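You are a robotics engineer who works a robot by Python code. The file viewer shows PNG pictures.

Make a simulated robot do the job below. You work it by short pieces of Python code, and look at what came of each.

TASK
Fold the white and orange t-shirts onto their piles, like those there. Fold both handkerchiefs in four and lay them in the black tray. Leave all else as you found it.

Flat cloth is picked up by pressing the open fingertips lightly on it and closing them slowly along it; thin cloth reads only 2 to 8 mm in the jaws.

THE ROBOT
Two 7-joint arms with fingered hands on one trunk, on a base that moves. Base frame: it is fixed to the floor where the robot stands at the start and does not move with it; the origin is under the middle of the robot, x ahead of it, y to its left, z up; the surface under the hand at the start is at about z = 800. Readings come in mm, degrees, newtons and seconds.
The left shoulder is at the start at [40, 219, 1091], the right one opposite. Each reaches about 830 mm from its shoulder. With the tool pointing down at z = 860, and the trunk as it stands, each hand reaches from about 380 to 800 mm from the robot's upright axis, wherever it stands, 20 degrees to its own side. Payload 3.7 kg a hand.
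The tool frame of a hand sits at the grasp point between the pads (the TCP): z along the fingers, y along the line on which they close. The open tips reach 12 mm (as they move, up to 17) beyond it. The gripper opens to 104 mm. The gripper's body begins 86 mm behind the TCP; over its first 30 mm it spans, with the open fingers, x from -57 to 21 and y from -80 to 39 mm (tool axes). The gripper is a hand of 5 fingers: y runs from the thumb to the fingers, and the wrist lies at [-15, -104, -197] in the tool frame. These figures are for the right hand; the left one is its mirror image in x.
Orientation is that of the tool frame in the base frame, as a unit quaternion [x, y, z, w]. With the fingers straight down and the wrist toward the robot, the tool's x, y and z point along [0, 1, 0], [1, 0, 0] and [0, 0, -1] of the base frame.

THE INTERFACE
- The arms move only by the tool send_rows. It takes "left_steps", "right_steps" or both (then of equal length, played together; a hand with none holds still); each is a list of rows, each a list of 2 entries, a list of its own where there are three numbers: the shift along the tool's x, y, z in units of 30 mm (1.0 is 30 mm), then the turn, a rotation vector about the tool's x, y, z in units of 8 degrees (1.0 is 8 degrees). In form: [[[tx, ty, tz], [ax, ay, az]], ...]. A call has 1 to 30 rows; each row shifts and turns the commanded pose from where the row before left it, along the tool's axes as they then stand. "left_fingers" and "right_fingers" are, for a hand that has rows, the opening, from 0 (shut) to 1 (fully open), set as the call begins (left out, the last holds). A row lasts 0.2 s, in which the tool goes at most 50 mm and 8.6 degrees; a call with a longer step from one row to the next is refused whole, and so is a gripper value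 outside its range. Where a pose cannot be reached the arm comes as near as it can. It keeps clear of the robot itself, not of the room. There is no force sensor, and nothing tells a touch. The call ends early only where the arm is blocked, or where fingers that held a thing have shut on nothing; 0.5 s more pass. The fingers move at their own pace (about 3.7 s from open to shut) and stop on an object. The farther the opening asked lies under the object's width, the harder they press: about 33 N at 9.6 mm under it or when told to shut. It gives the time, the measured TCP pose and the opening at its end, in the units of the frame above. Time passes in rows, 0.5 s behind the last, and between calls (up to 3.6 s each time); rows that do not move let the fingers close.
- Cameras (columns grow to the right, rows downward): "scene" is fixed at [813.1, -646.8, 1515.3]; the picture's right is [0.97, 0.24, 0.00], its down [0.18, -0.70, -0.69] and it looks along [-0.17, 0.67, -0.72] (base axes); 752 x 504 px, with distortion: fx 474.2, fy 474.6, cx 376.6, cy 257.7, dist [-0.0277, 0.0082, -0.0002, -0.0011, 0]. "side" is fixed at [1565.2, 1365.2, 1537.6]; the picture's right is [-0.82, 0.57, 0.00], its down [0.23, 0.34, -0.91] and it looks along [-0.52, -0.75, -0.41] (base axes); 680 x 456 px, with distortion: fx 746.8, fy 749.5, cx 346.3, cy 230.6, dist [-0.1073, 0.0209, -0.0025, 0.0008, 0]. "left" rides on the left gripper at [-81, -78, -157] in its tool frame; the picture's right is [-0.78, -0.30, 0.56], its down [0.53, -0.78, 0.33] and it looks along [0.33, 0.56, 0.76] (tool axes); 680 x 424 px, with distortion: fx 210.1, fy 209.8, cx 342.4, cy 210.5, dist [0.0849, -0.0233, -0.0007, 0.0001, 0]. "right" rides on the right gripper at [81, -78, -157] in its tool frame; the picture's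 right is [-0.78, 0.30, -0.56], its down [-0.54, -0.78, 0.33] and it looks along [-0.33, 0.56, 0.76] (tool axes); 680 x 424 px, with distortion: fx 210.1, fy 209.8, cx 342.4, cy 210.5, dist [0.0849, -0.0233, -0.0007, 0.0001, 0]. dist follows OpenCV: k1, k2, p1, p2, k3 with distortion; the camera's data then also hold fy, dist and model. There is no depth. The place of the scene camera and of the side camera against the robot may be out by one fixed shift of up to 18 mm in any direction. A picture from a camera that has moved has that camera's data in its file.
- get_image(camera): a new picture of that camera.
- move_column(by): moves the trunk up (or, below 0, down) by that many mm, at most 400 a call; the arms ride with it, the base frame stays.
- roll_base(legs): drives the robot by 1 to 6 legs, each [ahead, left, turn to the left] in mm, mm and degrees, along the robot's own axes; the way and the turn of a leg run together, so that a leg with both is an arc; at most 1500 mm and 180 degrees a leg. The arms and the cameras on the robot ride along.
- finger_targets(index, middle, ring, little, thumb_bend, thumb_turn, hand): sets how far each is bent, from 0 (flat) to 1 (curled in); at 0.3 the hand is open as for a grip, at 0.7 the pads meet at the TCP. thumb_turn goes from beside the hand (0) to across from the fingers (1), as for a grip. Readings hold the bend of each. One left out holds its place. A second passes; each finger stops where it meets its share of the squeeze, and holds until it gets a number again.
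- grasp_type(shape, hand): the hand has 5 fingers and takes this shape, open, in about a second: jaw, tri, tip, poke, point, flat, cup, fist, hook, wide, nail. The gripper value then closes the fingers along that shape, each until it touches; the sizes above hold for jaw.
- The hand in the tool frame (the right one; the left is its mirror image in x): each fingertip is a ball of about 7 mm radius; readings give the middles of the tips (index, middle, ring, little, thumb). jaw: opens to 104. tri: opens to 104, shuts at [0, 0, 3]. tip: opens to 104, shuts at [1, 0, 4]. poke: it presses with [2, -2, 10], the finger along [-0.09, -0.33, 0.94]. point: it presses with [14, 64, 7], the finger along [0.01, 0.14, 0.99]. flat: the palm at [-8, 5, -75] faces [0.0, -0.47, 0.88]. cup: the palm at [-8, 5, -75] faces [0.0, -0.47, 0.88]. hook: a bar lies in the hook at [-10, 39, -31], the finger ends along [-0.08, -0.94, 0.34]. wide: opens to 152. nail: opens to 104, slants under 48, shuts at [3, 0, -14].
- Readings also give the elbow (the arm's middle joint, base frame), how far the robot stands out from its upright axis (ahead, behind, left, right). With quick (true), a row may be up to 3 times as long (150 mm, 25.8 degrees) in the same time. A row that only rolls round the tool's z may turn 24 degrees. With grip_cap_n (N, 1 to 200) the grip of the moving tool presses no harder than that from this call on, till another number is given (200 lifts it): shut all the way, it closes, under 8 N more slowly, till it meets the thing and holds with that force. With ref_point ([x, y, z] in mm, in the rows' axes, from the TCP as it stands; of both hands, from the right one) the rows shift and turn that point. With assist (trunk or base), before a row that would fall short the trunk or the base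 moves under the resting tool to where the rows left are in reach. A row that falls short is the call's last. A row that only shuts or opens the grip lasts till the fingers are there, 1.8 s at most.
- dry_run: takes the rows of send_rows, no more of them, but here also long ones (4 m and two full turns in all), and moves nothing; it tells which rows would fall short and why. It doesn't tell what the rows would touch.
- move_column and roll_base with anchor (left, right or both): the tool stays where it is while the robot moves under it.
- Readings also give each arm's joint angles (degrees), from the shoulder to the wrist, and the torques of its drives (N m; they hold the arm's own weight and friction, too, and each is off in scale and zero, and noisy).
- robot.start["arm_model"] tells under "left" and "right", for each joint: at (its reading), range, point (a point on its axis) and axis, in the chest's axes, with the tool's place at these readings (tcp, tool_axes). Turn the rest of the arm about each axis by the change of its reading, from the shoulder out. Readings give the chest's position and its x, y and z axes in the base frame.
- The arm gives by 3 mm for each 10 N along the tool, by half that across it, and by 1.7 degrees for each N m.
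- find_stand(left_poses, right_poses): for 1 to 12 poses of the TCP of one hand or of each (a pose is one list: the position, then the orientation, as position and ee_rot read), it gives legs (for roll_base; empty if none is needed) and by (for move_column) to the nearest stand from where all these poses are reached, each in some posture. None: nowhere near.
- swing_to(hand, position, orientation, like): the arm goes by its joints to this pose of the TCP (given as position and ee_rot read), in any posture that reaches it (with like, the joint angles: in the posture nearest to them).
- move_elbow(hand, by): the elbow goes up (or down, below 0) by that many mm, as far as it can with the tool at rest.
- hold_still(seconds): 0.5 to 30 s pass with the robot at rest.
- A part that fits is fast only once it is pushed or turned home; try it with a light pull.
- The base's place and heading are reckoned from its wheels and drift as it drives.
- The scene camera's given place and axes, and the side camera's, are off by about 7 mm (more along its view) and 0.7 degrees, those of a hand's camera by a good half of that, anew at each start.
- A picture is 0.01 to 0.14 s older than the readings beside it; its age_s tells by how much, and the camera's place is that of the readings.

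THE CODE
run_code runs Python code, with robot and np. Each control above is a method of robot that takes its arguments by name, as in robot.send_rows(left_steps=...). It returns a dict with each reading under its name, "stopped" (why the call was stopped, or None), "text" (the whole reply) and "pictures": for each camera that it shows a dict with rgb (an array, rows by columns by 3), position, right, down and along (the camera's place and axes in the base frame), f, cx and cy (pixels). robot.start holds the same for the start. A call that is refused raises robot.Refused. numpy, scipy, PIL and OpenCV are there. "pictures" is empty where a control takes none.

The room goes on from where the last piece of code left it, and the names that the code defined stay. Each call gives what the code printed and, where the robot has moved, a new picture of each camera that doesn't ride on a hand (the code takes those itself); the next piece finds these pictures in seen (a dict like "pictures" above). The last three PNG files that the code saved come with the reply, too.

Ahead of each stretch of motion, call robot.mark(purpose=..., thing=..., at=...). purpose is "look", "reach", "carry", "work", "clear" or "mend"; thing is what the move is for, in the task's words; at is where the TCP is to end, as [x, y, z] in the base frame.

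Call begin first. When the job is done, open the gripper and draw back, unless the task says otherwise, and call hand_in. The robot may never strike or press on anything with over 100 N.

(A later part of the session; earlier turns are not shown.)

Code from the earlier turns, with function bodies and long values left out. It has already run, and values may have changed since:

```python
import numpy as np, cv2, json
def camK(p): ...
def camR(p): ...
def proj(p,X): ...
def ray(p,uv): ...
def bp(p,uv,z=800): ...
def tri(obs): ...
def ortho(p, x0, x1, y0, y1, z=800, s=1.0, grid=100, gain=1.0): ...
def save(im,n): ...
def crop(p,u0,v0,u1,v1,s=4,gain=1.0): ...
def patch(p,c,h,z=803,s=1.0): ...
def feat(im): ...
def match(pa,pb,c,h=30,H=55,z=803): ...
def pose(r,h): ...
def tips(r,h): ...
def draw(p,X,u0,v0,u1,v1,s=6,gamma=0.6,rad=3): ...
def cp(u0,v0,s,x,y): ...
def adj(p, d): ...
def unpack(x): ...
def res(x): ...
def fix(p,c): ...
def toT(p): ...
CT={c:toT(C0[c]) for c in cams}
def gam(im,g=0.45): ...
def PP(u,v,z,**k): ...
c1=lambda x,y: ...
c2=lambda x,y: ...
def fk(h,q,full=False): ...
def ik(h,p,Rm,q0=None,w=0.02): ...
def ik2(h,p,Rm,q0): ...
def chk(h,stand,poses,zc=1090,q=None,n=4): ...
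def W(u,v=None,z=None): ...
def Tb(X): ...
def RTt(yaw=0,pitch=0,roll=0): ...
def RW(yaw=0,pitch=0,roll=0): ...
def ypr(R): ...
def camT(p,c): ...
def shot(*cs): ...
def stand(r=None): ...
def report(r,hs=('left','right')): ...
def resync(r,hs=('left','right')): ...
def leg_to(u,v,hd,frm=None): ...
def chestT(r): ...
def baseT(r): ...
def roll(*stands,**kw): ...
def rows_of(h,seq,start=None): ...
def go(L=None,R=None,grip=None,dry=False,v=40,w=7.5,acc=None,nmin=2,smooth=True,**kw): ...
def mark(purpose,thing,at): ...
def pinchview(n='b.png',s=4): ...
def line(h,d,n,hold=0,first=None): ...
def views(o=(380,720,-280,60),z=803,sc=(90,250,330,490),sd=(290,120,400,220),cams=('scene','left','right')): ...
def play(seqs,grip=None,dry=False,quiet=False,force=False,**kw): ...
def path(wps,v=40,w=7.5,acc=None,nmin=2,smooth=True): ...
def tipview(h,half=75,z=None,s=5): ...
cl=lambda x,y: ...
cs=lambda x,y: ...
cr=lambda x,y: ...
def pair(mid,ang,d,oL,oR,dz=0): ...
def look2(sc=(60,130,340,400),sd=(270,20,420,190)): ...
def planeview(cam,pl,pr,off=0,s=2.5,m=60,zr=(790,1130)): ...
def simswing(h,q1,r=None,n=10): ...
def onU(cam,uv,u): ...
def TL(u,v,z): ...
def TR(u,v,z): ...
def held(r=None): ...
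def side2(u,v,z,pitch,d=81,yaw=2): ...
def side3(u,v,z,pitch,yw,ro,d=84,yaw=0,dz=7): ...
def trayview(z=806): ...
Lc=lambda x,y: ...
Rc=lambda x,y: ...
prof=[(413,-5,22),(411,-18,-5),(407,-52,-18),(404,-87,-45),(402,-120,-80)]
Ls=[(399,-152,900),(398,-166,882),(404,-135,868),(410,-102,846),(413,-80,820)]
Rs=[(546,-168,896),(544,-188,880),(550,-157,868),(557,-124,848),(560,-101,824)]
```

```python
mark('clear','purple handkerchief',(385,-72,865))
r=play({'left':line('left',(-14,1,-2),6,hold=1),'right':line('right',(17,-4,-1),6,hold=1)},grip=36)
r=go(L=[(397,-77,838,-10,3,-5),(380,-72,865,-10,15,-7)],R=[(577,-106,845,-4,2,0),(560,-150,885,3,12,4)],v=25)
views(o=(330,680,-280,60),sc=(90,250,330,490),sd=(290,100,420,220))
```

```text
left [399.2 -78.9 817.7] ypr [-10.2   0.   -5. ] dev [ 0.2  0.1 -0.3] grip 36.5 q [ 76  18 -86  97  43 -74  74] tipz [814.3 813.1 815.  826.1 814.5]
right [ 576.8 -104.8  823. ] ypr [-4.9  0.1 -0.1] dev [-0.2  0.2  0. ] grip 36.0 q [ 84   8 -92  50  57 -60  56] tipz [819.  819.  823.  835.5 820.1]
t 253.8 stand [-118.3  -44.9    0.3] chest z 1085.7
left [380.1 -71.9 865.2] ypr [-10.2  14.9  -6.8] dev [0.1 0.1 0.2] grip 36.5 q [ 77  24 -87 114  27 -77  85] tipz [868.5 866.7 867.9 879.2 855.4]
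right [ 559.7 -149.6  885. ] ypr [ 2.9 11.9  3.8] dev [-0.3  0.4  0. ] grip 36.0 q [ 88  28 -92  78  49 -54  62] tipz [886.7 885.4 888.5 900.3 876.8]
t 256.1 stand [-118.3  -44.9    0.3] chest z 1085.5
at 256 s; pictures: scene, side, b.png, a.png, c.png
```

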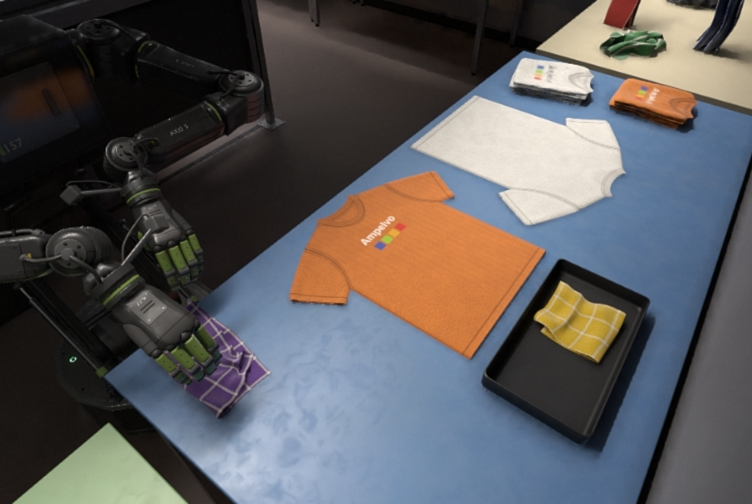

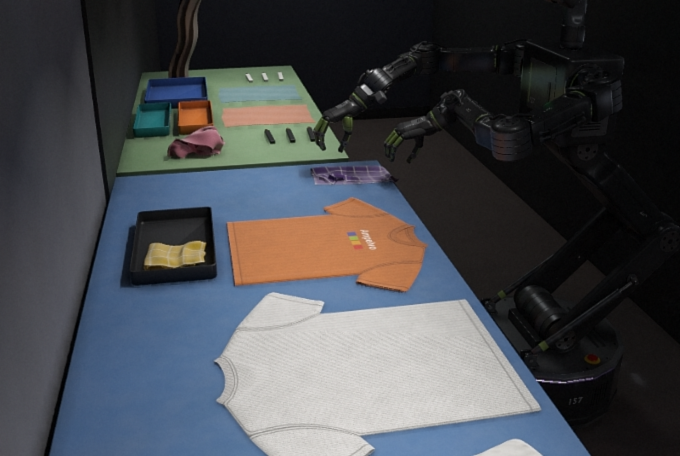

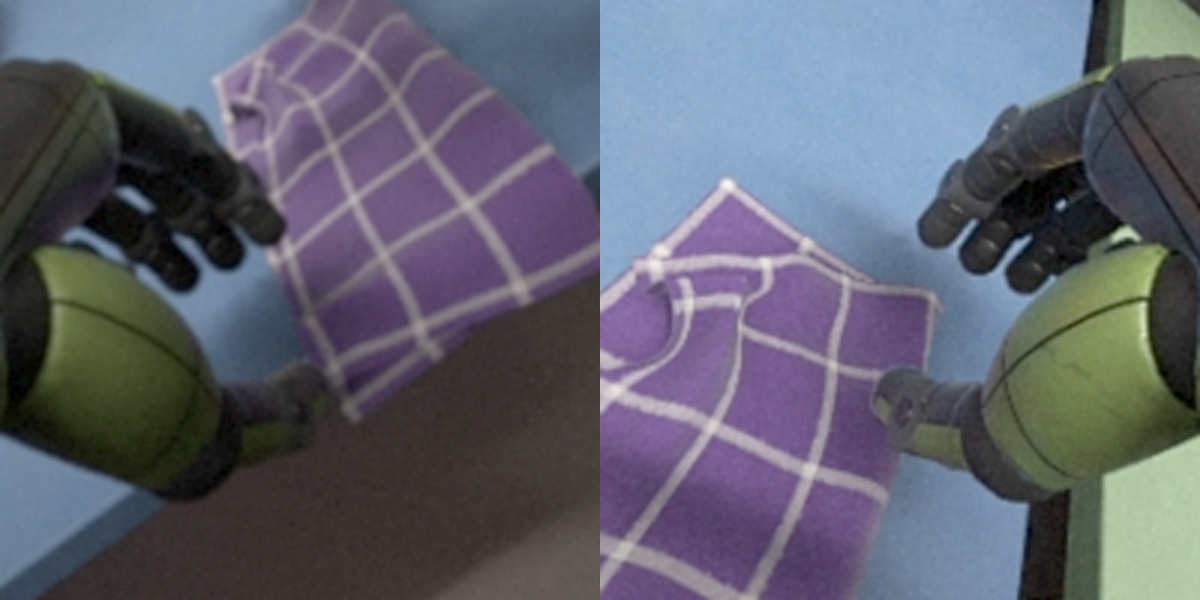

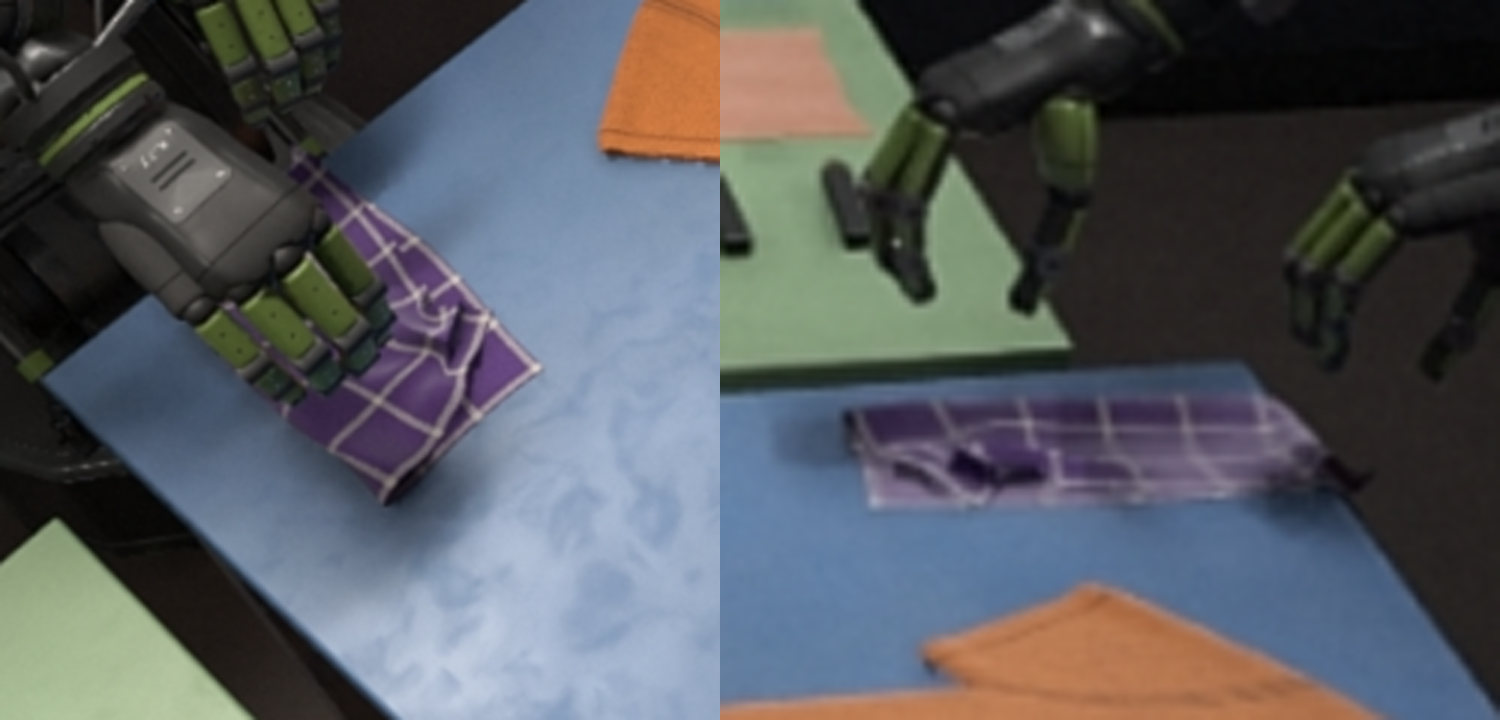

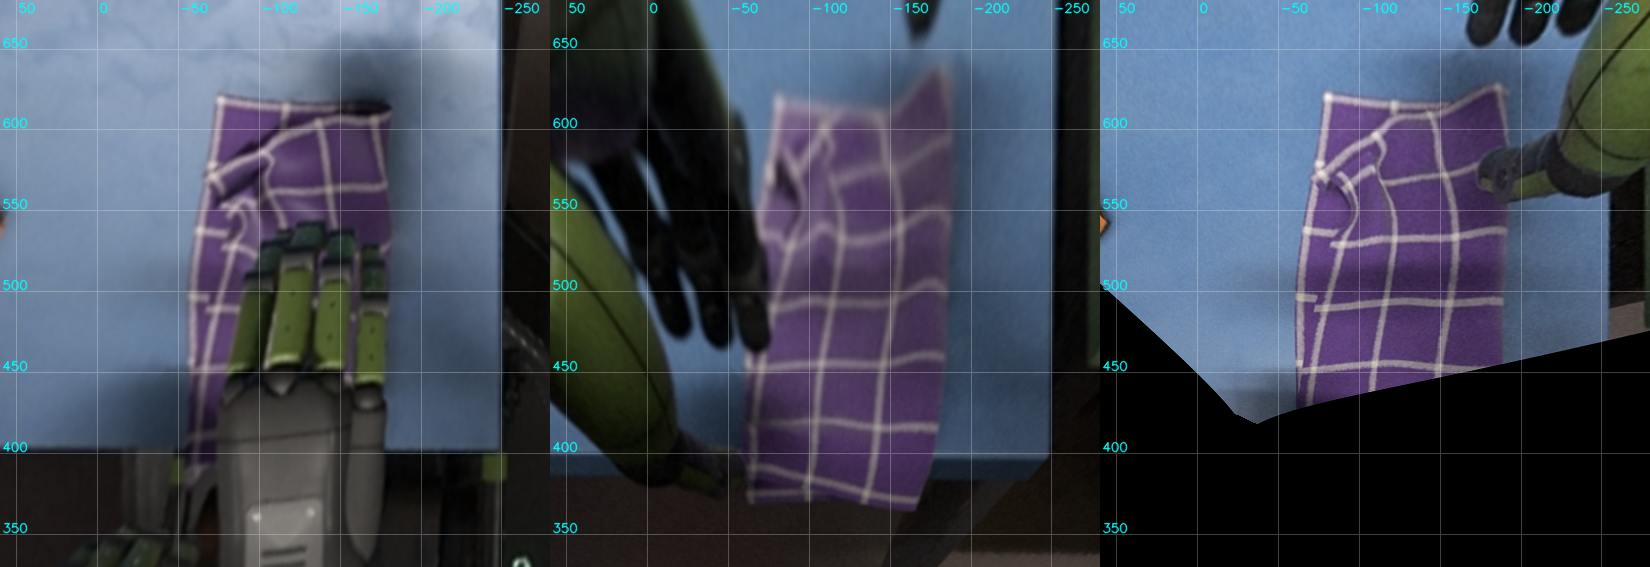

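```python
def avg(c,n=4):
    ims=[shot(c)['rgb'].astype(float) for _ in range(n)]; d=dict(CT[c]); d['rgb']=np.mean(ims,0).round().astype(np.uint8); CT[c]=d; return d
avg('scene'); avg('side'); avg('right',2)
save(gam(crop(CT['right'],200,195,330,325,s=7),0.7),'a.png'); save(gam(crop(CT['scene'],205,330,280,425,s=10),0.6),'b.png'); save(gam(crop(CT['side'],305,158,365,193,s=20),0.6),'c.png')
```

```text
at 256 s; pictures: a.png, b.png, c.png
```

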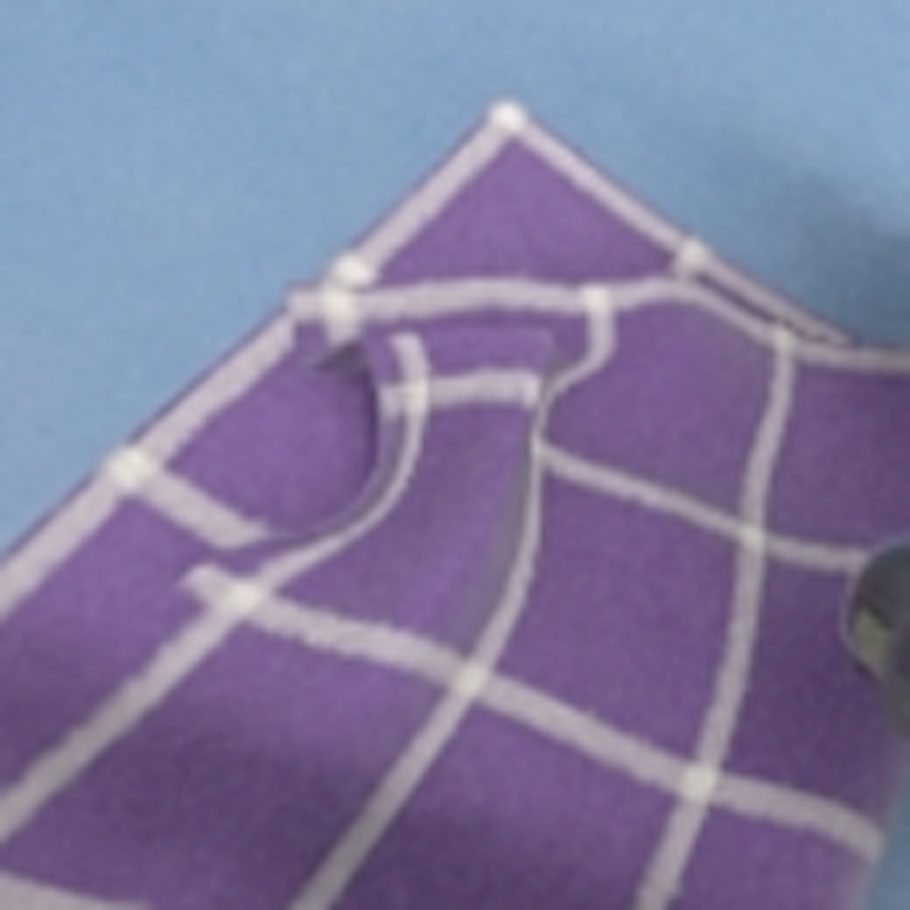

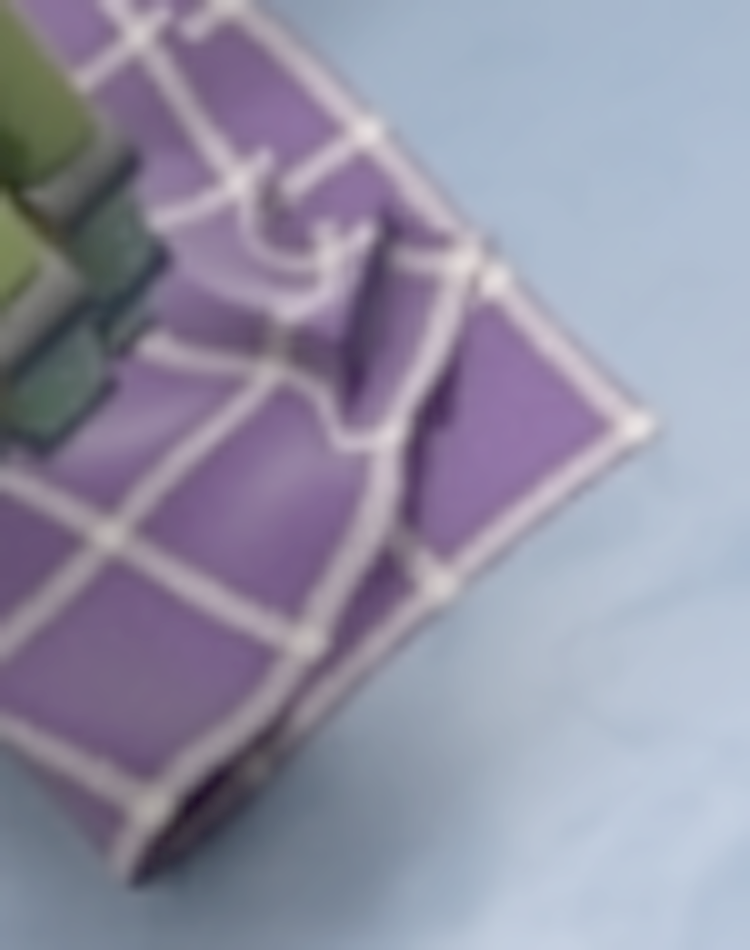

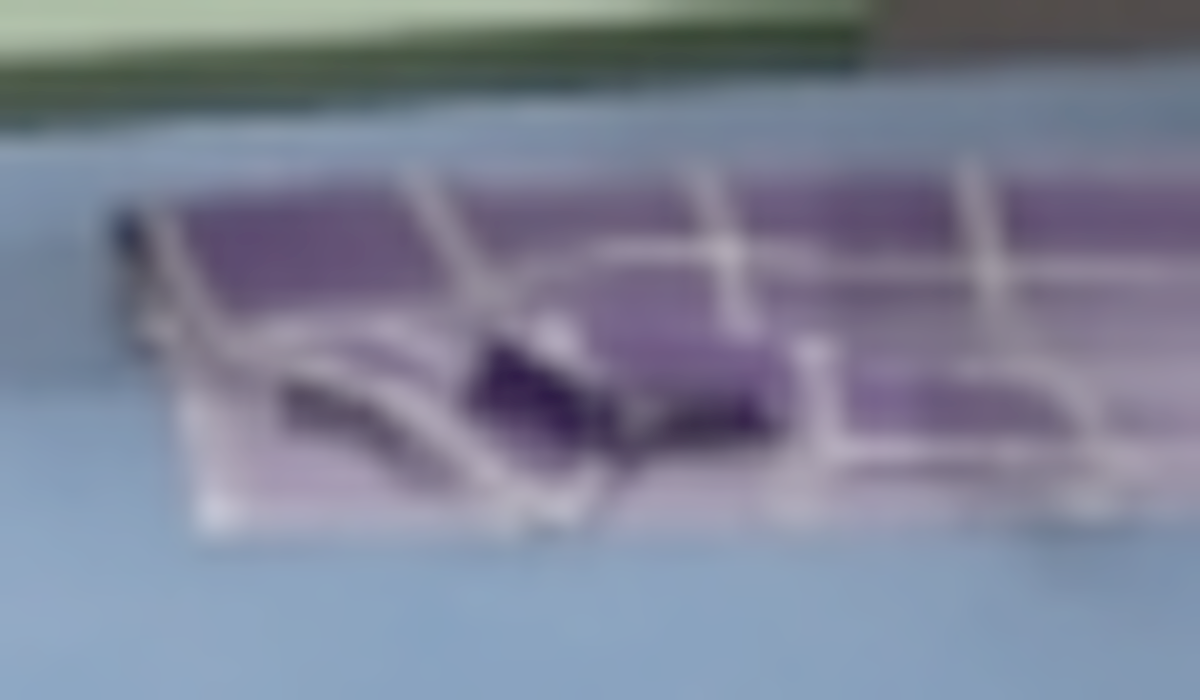

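```python
def tipoff(h,i,o,ypr_):
    s=1 if h=='right' else -1; y=o/2+7
    t={0:(6*s,y,4.2),1:(-11*s,y,3.8),4:(0,-y,2.6)}[i]
    return RTt(*ypr_).apply(t)
def at_tip(h,i,o,p,ypr_): return tuple(np.array(p,float)-tipoff(h,i,o,ypr_))+tuple(ypr_)
oR=(25,-12,-8)
Ls=[(362,-78,832,-9,43,-10),(372,-80,799,-8,55,-11),(387,-80,783,-8,55,-11)]
Rs=[at_tip('right',0,36,(578,-108,865),(14,0,-2)),at_tip('right',0,36,(581,-93,840),oR),at_tip('right',0,36,(580,-92,824),oR)]
mark('mend','purple handkerchief',Rs[-1])
r=go(L=Ls,R=Rs,grip={'left':56},v=22)
print(Tb(tips(r,'right')).round(0),Tb(tips(r,'left')).round(0))
A=tipview('right',s=5); shot('left','scene'); save(np.hstack([A,gam(crop(CT['left'],250,130,500,380,s=3),0.7)]),'b.png')
```

```text
left [387.1 -79.6 783. ] ypr [ -8.4  54.7 -10.7] dev [0.1 0.4 0. ] grip 54.5 q [  56   22 -106  102  -46  -75  116] tipz [810.2 808.5 808.3 815.1 751.7]
right [ 561.4 -106.6  833.7] ypr [ 25.  -11.9  -8.2] dev [ 0.3  0.2 -0.4] grip 36.0 q [ 86   3 -90  35  77 -63   7] tipz [823.8 826.2 832.  845.7 836.3]
t 259.3 stand [-118.3  -44.9    0.3] chest z 1085.8
[[ 581.  -92.  824.]
 [ 588. -107.  826.]
 [ 596. -119.  832.]
 [ 607. -129.  846.]
 [ 538. -118.  836.]] [[408. -90. 810.]
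 [414. -73. 808.]
 [415. -56. 808.]
 [411. -38. 815.]
 [369. -77. 752.]]
at 259 s; pictures: scene, side, b.png
```

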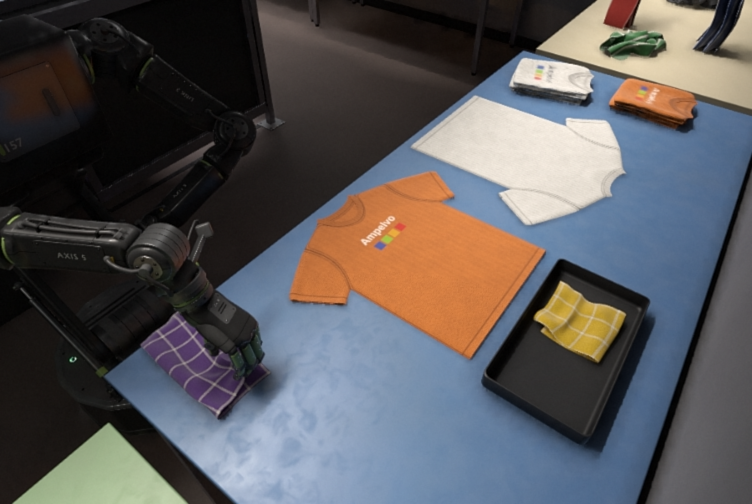

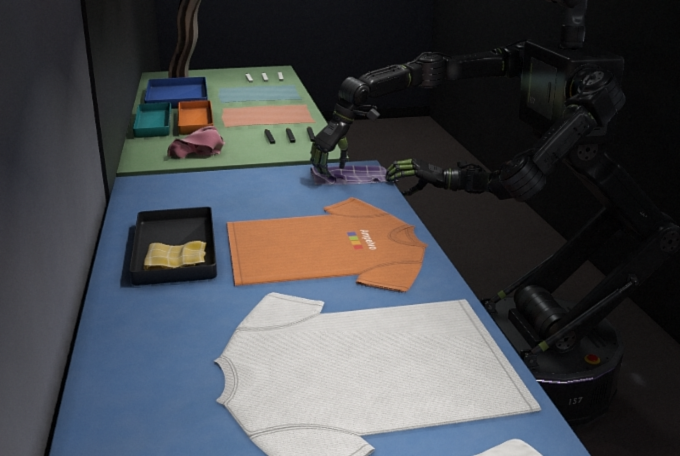

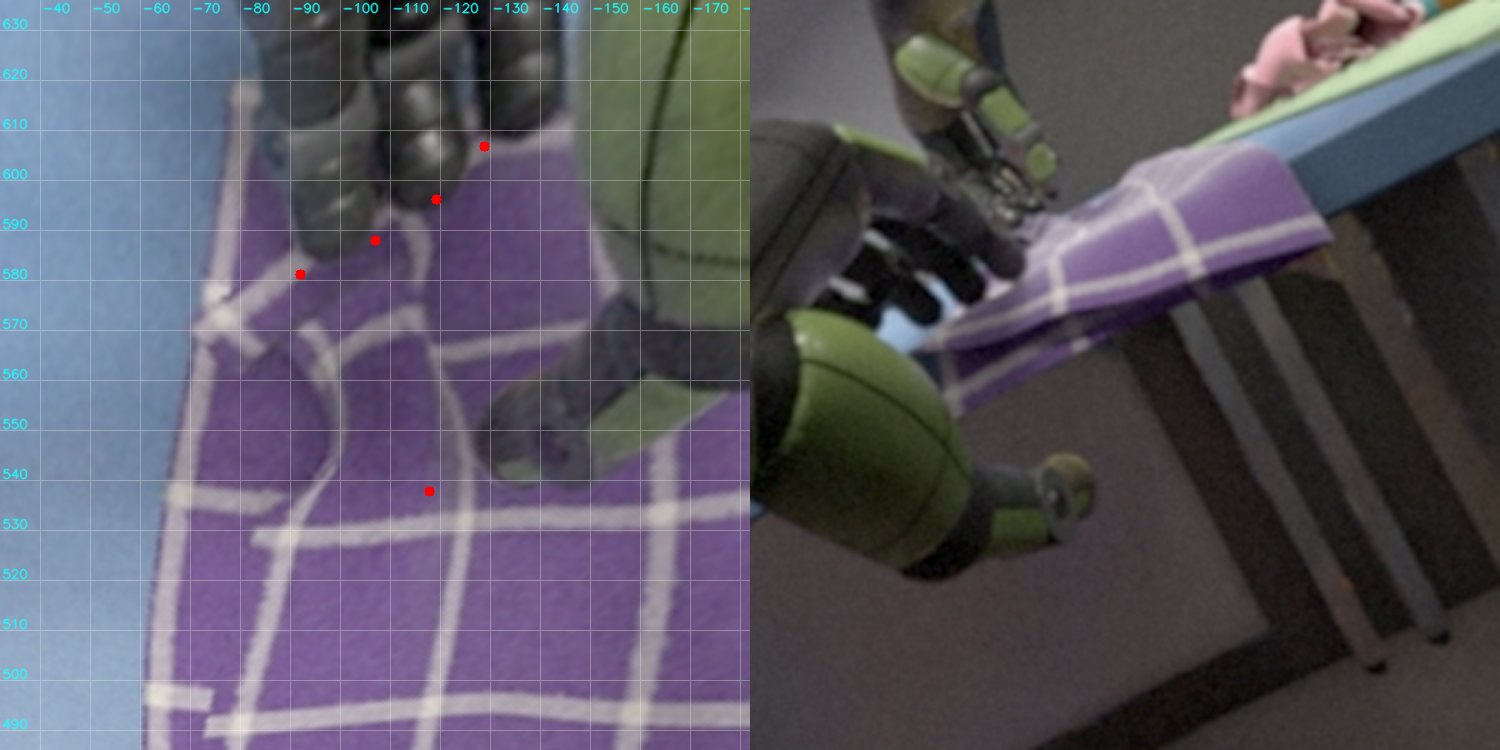

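```python
mark('mend','purple handkerchief',at_tip('right',0,36,(612,-92,810),oR))
r=go(L=[(387,-80,780),(387,-80,776)],R=[at_tip('right',0,36,(576,-93,817),oR),at_tip('right',0,36,(575,-93,809.5),oR)],v=8)
A=tipview('right',s=5); shot('left'); save(np.hstack([A,gam(crop(CT['left'],250,130,500,380,s=3),0.7)]),'b.png')
```

```text
left [386.9 -79.5 779.1] ypr [ -8.1  55.4 -10.9] dev [-0.1  0.5  3.1] grip 57.7 q [  55   22 -106  101  -48  -75  117] tipz [807.2 806.9 805.7 811.3 747.6]
right [ 555.9 -107.5  820.8] ypr [ 25.  -11.7  -8.2] dev [-0.1  0.2  1.2] grip 36.0 q [ 85   5 -90  38  76 -62   9] tipz [811.  813.4 819.2 832.9 823.3]
t 260.6 stand [-118.3  -44.9    0.3] chest z 1085.9
at 261 s; pictures: scene, side, b.png
```

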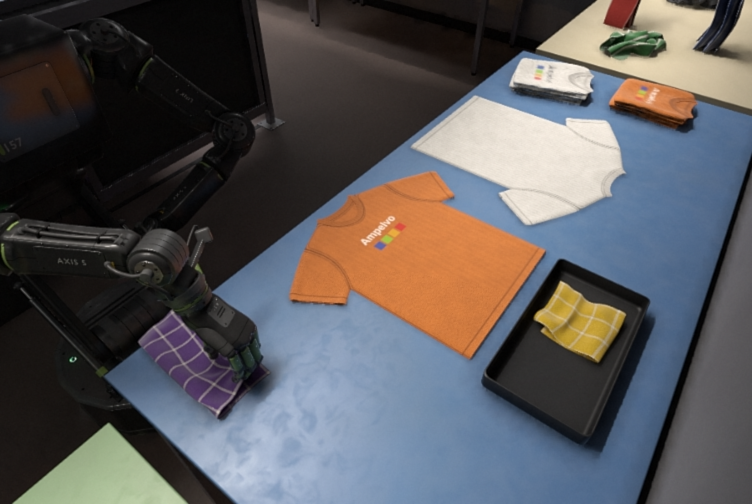

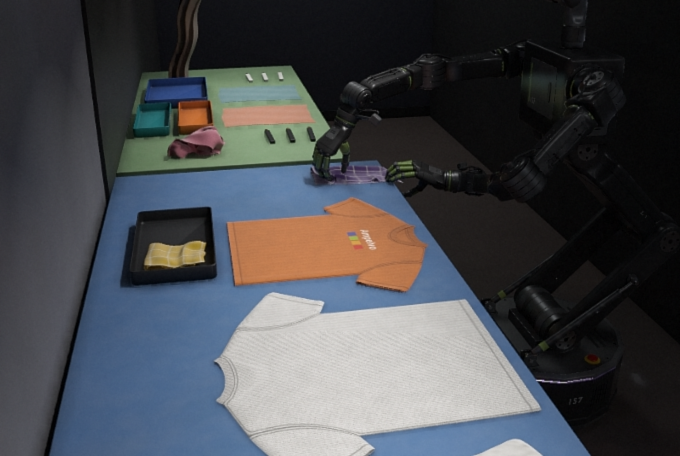

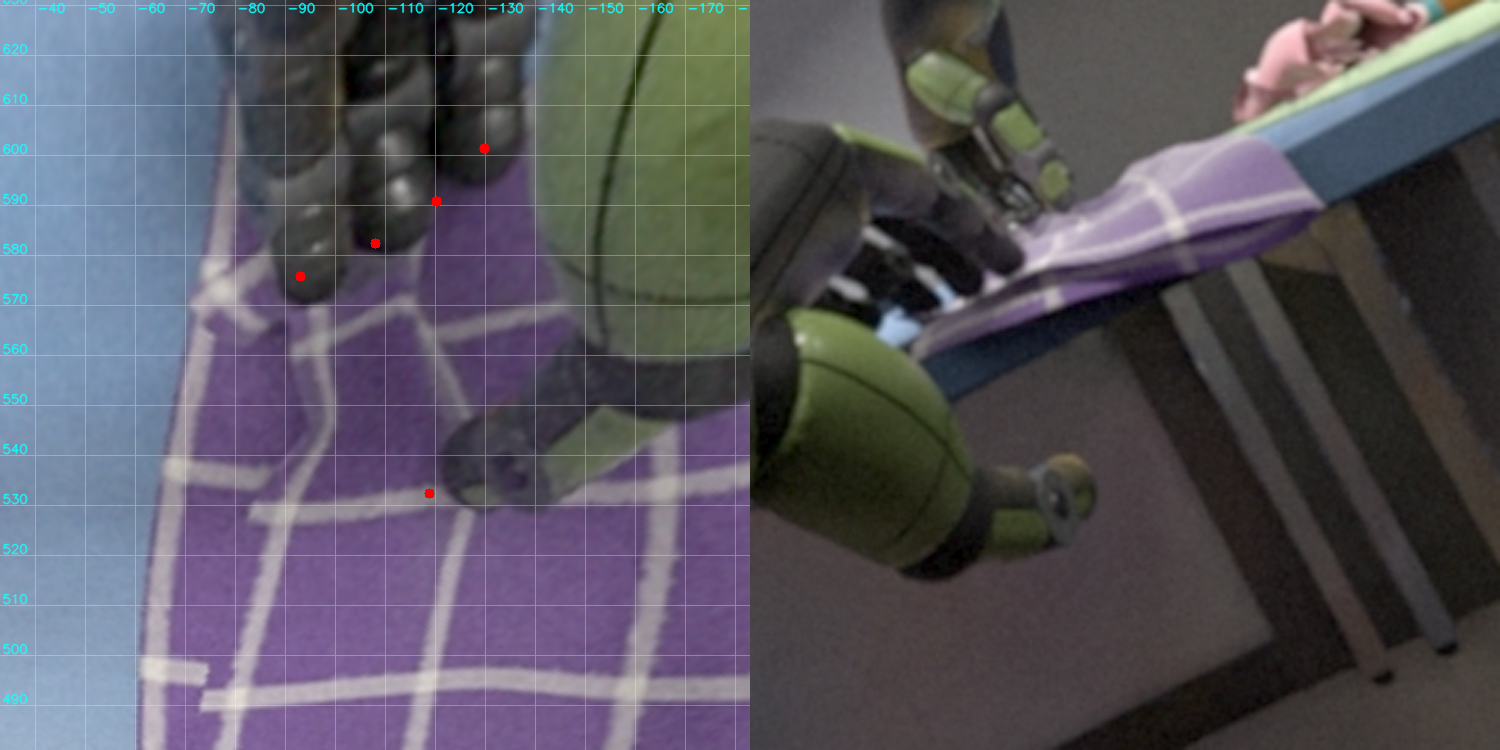

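```python
r=play({'right':line('right',(36,-2,-0.3),6,hold=0)})
A=tipview('right',s=5); shot('left','scene','side'); save(np.hstack([A,gam(crop(CT['scene'],205,330,280,405,s=10),0.6)]),'b.png'); save(gam(crop(CT['side'],300,150,400,193,s=14),0.6),'c.png')
```

```text
6 rows: right hand would fall short: row 5, 6 (row 5: the arm is stretched; short by 6.0 mm and 0.0 degrees; no clear posture reaches the last pose from here; it does with the base 100.0 mm ahead and 0.0 to the left; it does with the tool turned by [2.0, -30.0, 4.0] degrees about the base axes; with assist the robot looks for a place from which the rows are in reach)
Traceback (most recent call last):
  File "code114", line 1, in <module>
    r=play({'right':line('right',(36,-2,-0.3),6,hold=0)})
  File "code26", line 10, in play
    if not force: raise RuntimeError('not in reach, nothing moved')
                  ^^^^^^^^^^^^^^^^^^^^^^^^^^^^^^^^^^^^^^^^^^^^^^^^^
RuntimeError: not in reach, nothing moved
at 261 s; pictures: scene, side
```

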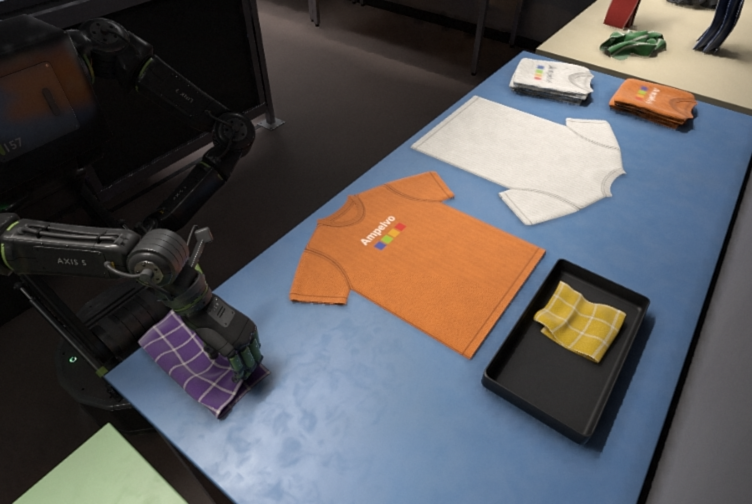

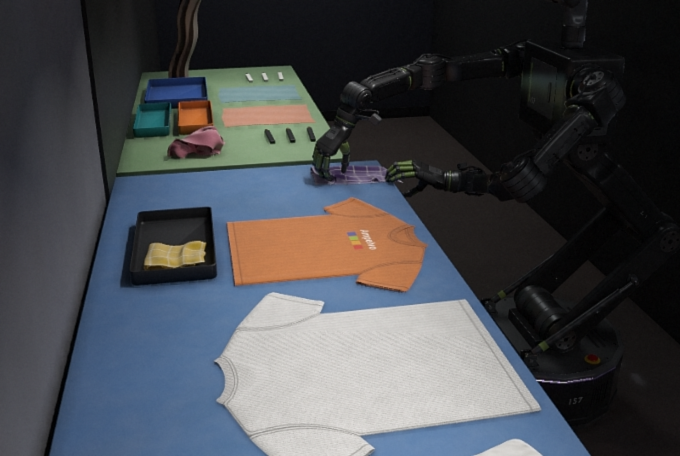

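```python
Rs=[at_tip('right',0,36,(575+36*t,-93-2*t,809.4),(25-6*t,-12+6*t,-8+1*t)) for t in (0.25,0.5,0.75,1)]
r=go(R=Rs,v=7,acc=1)
A=tipview('right',s=5); shot('left','scene','side'); save(np.hstack([A,gam(crop(CT['scene'],205,330,280,405,s=10),0.6)]),'b.png'); save(gam(crop(CT['side'],300,150,400,193,s=14),0.6),'c.png')
```

```text
right [ 588.9 -107.9  817.8] ypr [18.9 -5.9 -7.1] dev [-0.9  0.2  0.9] grip 36.5 q [ 84   0 -89  27  74 -55  10] tipz [809.9 812.6 818.3 832.3 817.6]
t 262.3 stand [-118.3  -44.9    0.3] chest z 1085.8
at 262 s; pictures: scene, side, b.png, c.png
```

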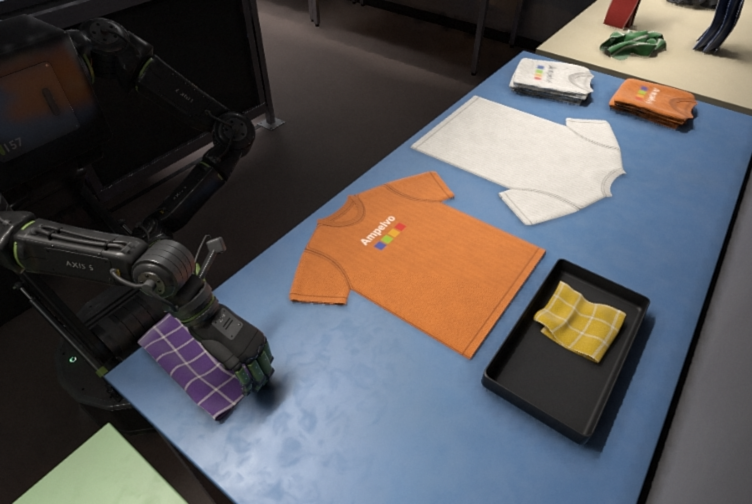

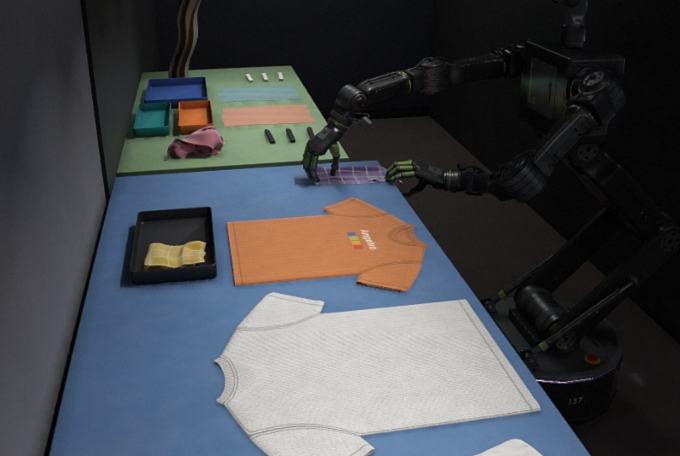

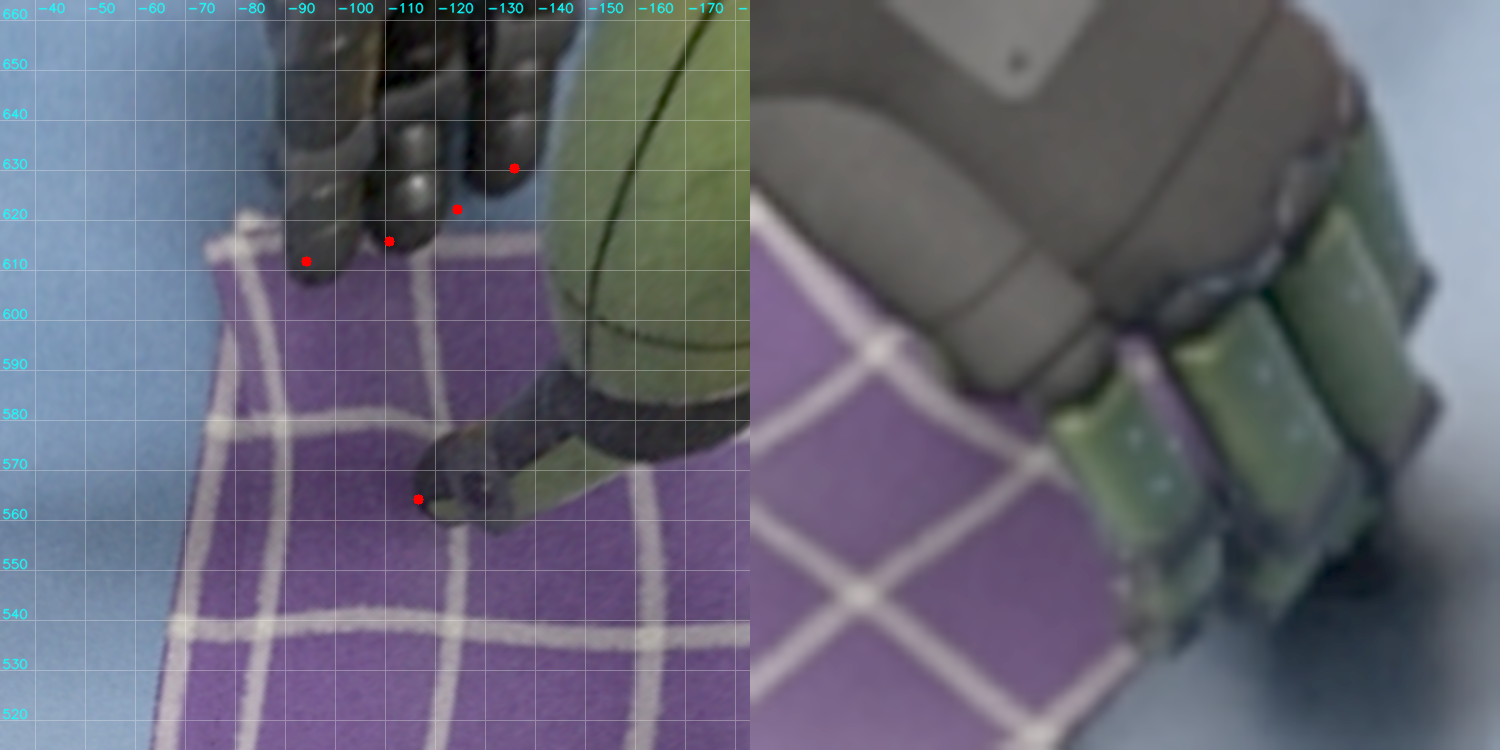

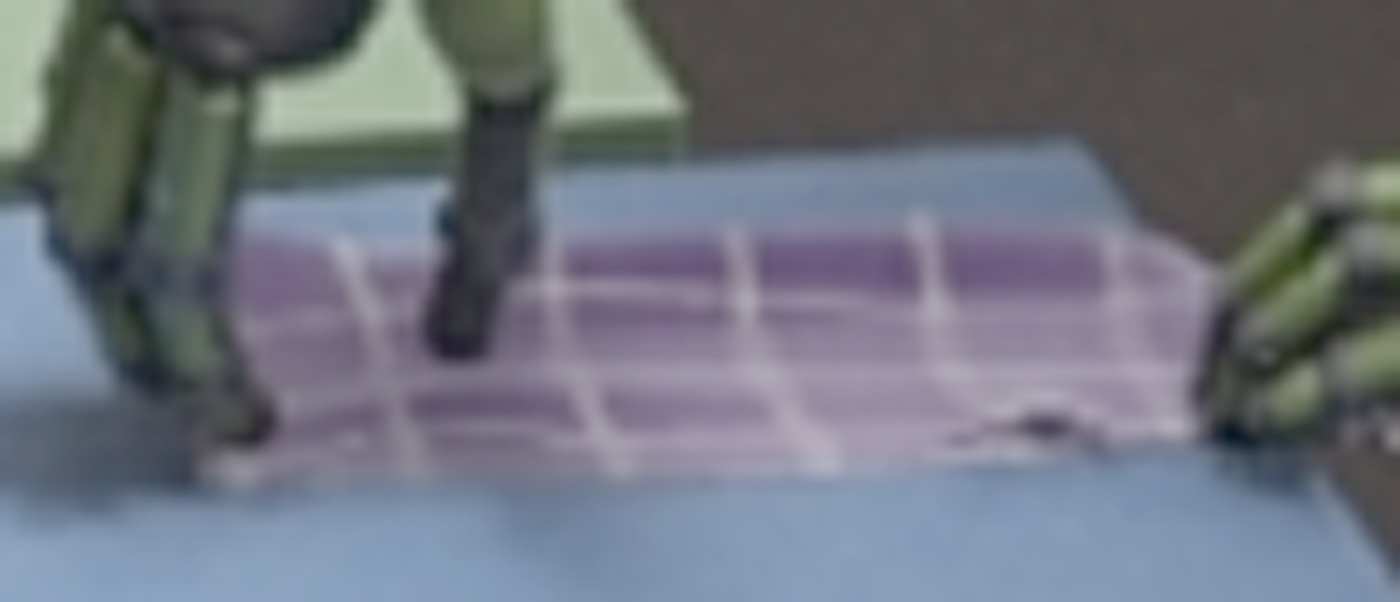

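```python
mark('reach','purple handkerchief',(386,-152,814))
r=go(R=[(586,-110,840,18,-4,-5),(520,-160,885,14,10,3),(420,-175,890,12,25,8)],grip={'right':56},v=35)
avg('right',2); avg('scene',3); avg('left',2)
save(np.hstack([ortho(CT[c],340,640,-220,-30,z=803,s=2.9,grid=10) for c in ('scene','right')]),'c.png')
save(gam(crop(CT['left'],250,130,500,380,s=3),0.7),'b.png')
```

```text
right [ 419.6 -174.9  890. ] ypr [12.1 25.1  8. ] dev [-0.4  0.1  0. ] grip 56.8 q [ 77  55 -88 120  23 -50  78] tipz [901.9 900.1 902.1 911.3 871.9]
t 265.2 stand [-118.3  -44.9    0.3] chest z 1085.6
at 265 s; pictures: scene, side, c.png, b.png
```

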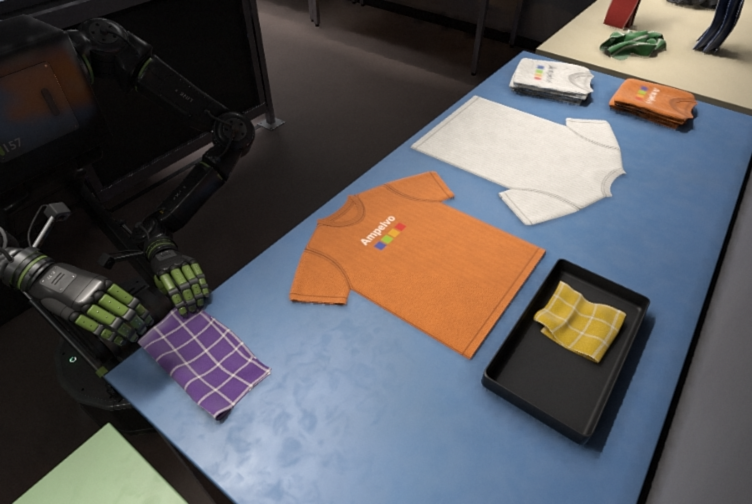

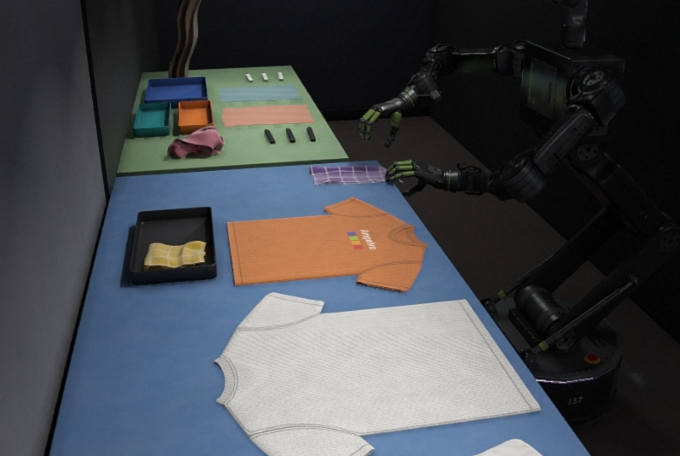

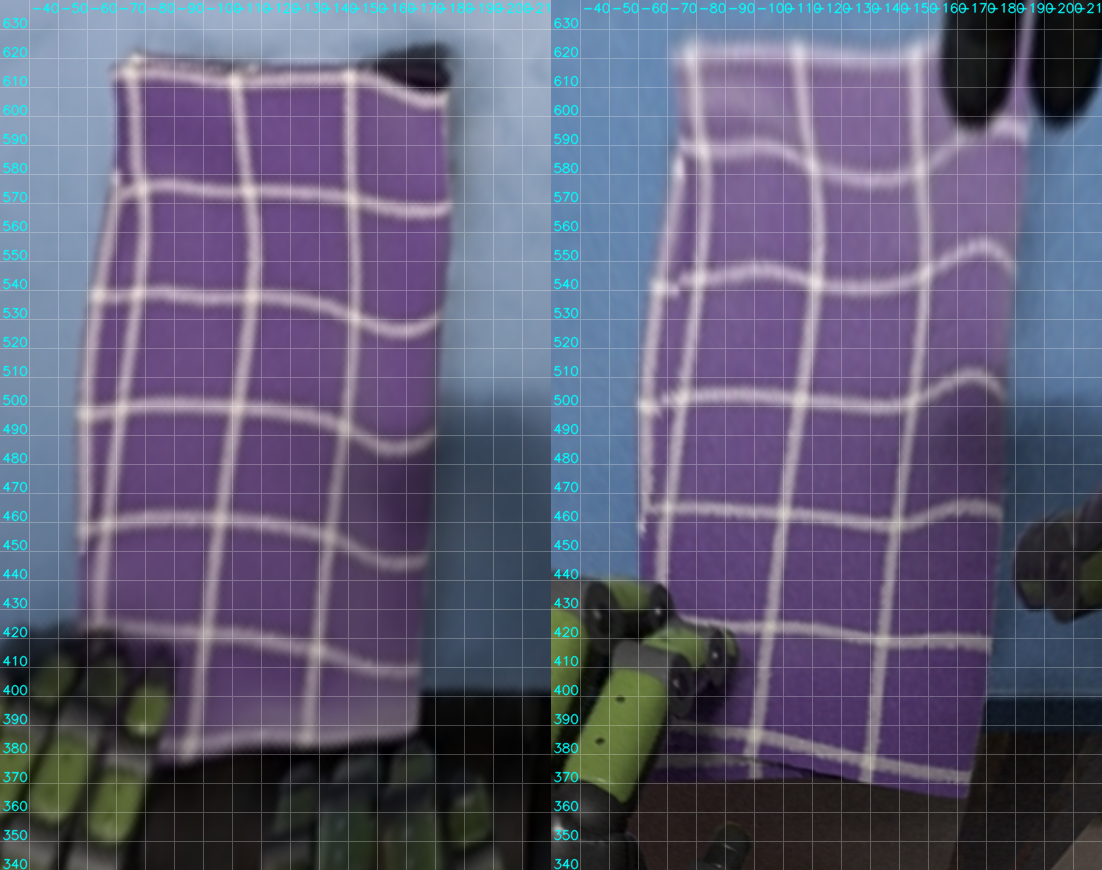

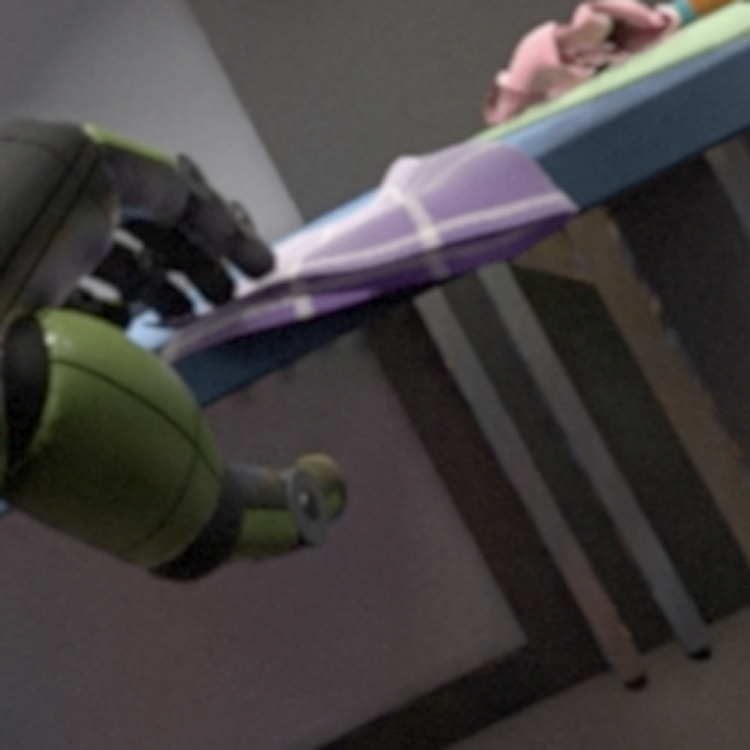

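```python
oL=(-12,55,-11); oR=(11,55,11)
r=go(L=[(383,-80,776,-8,55,-11),(378,-80,776,-8,55,-11)],R=[(365,-162,842,11,45,10),(368,-155,802)+oR],v=22)
r=go(L=[(386,-80,786)+oL,(408,-81,790)+oL],R=[(388,-154,792)+oR,(408,-154,794)+oR],v=12)
shot('left','right'); save(gam(np.hstack([crop(CT['left'],250,130,530,370,s=3),crop(CT['right'],150,130,430,370,s=3)]),0.7),'b.png')
print(Tb(tips(r,'right')).round(0),Tb(tips(r,'left')).round(0))
```

```text
left [379.4 -80.7 781.3] ypr [ -8.3  55.8 -10.7] dev [ 1.4 -0.7  5.3] grip 56.0 q [  55   22 -106  102  -49  -76  116] tipz [808.2 807.9 807.  813.7 749.7]
right [ 367.6 -154.7  802.5] ypr [10.8 55.3 11.2] dev [-0.4  0.3  0.5] grip 56.8 q [ 40  52 -86 116 -61 -54 120] tipz [829.6 827.8 829.6 835.2 771.1]
t 267.3 stand [-118.3  -44.9    0.3] chest z 1085.7
left [408.1 -80.9 789.9] ypr [-11.8  54.9 -11. ] dev [ 0.1  0.1 -0.1] grip 55.7 q [  59   24 -106  100  -46  -68  119] tipz [816.5 815.6 815.1 821.9 758.6]
right [ 407.7 -153.8  794.3] ypr [10.7 55.1 11.2] dev [-0.3  0.2  0.3] grip 56.8 q [ 43  49 -86 109 -60 -50 123] tipz [821.4 819.5 821.3 827.  763. ]
t 269.0 stand [-118.3  -44.9    0.3] chest z 1085.4
[[ 429. -143.  821.]
 [ 434. -160.  820.]
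 [ 437. -175.  821.]
 [ 434. -193.  827.]
 [ 390. -157.  763.]] [[429. -92. 817.]
 [434. -77. 816.]
 [438. -60. 815.]
 [435. -41. 822.]
 [390. -78. 759.]]
at 269 s; pictures: scene, side, b.png
```

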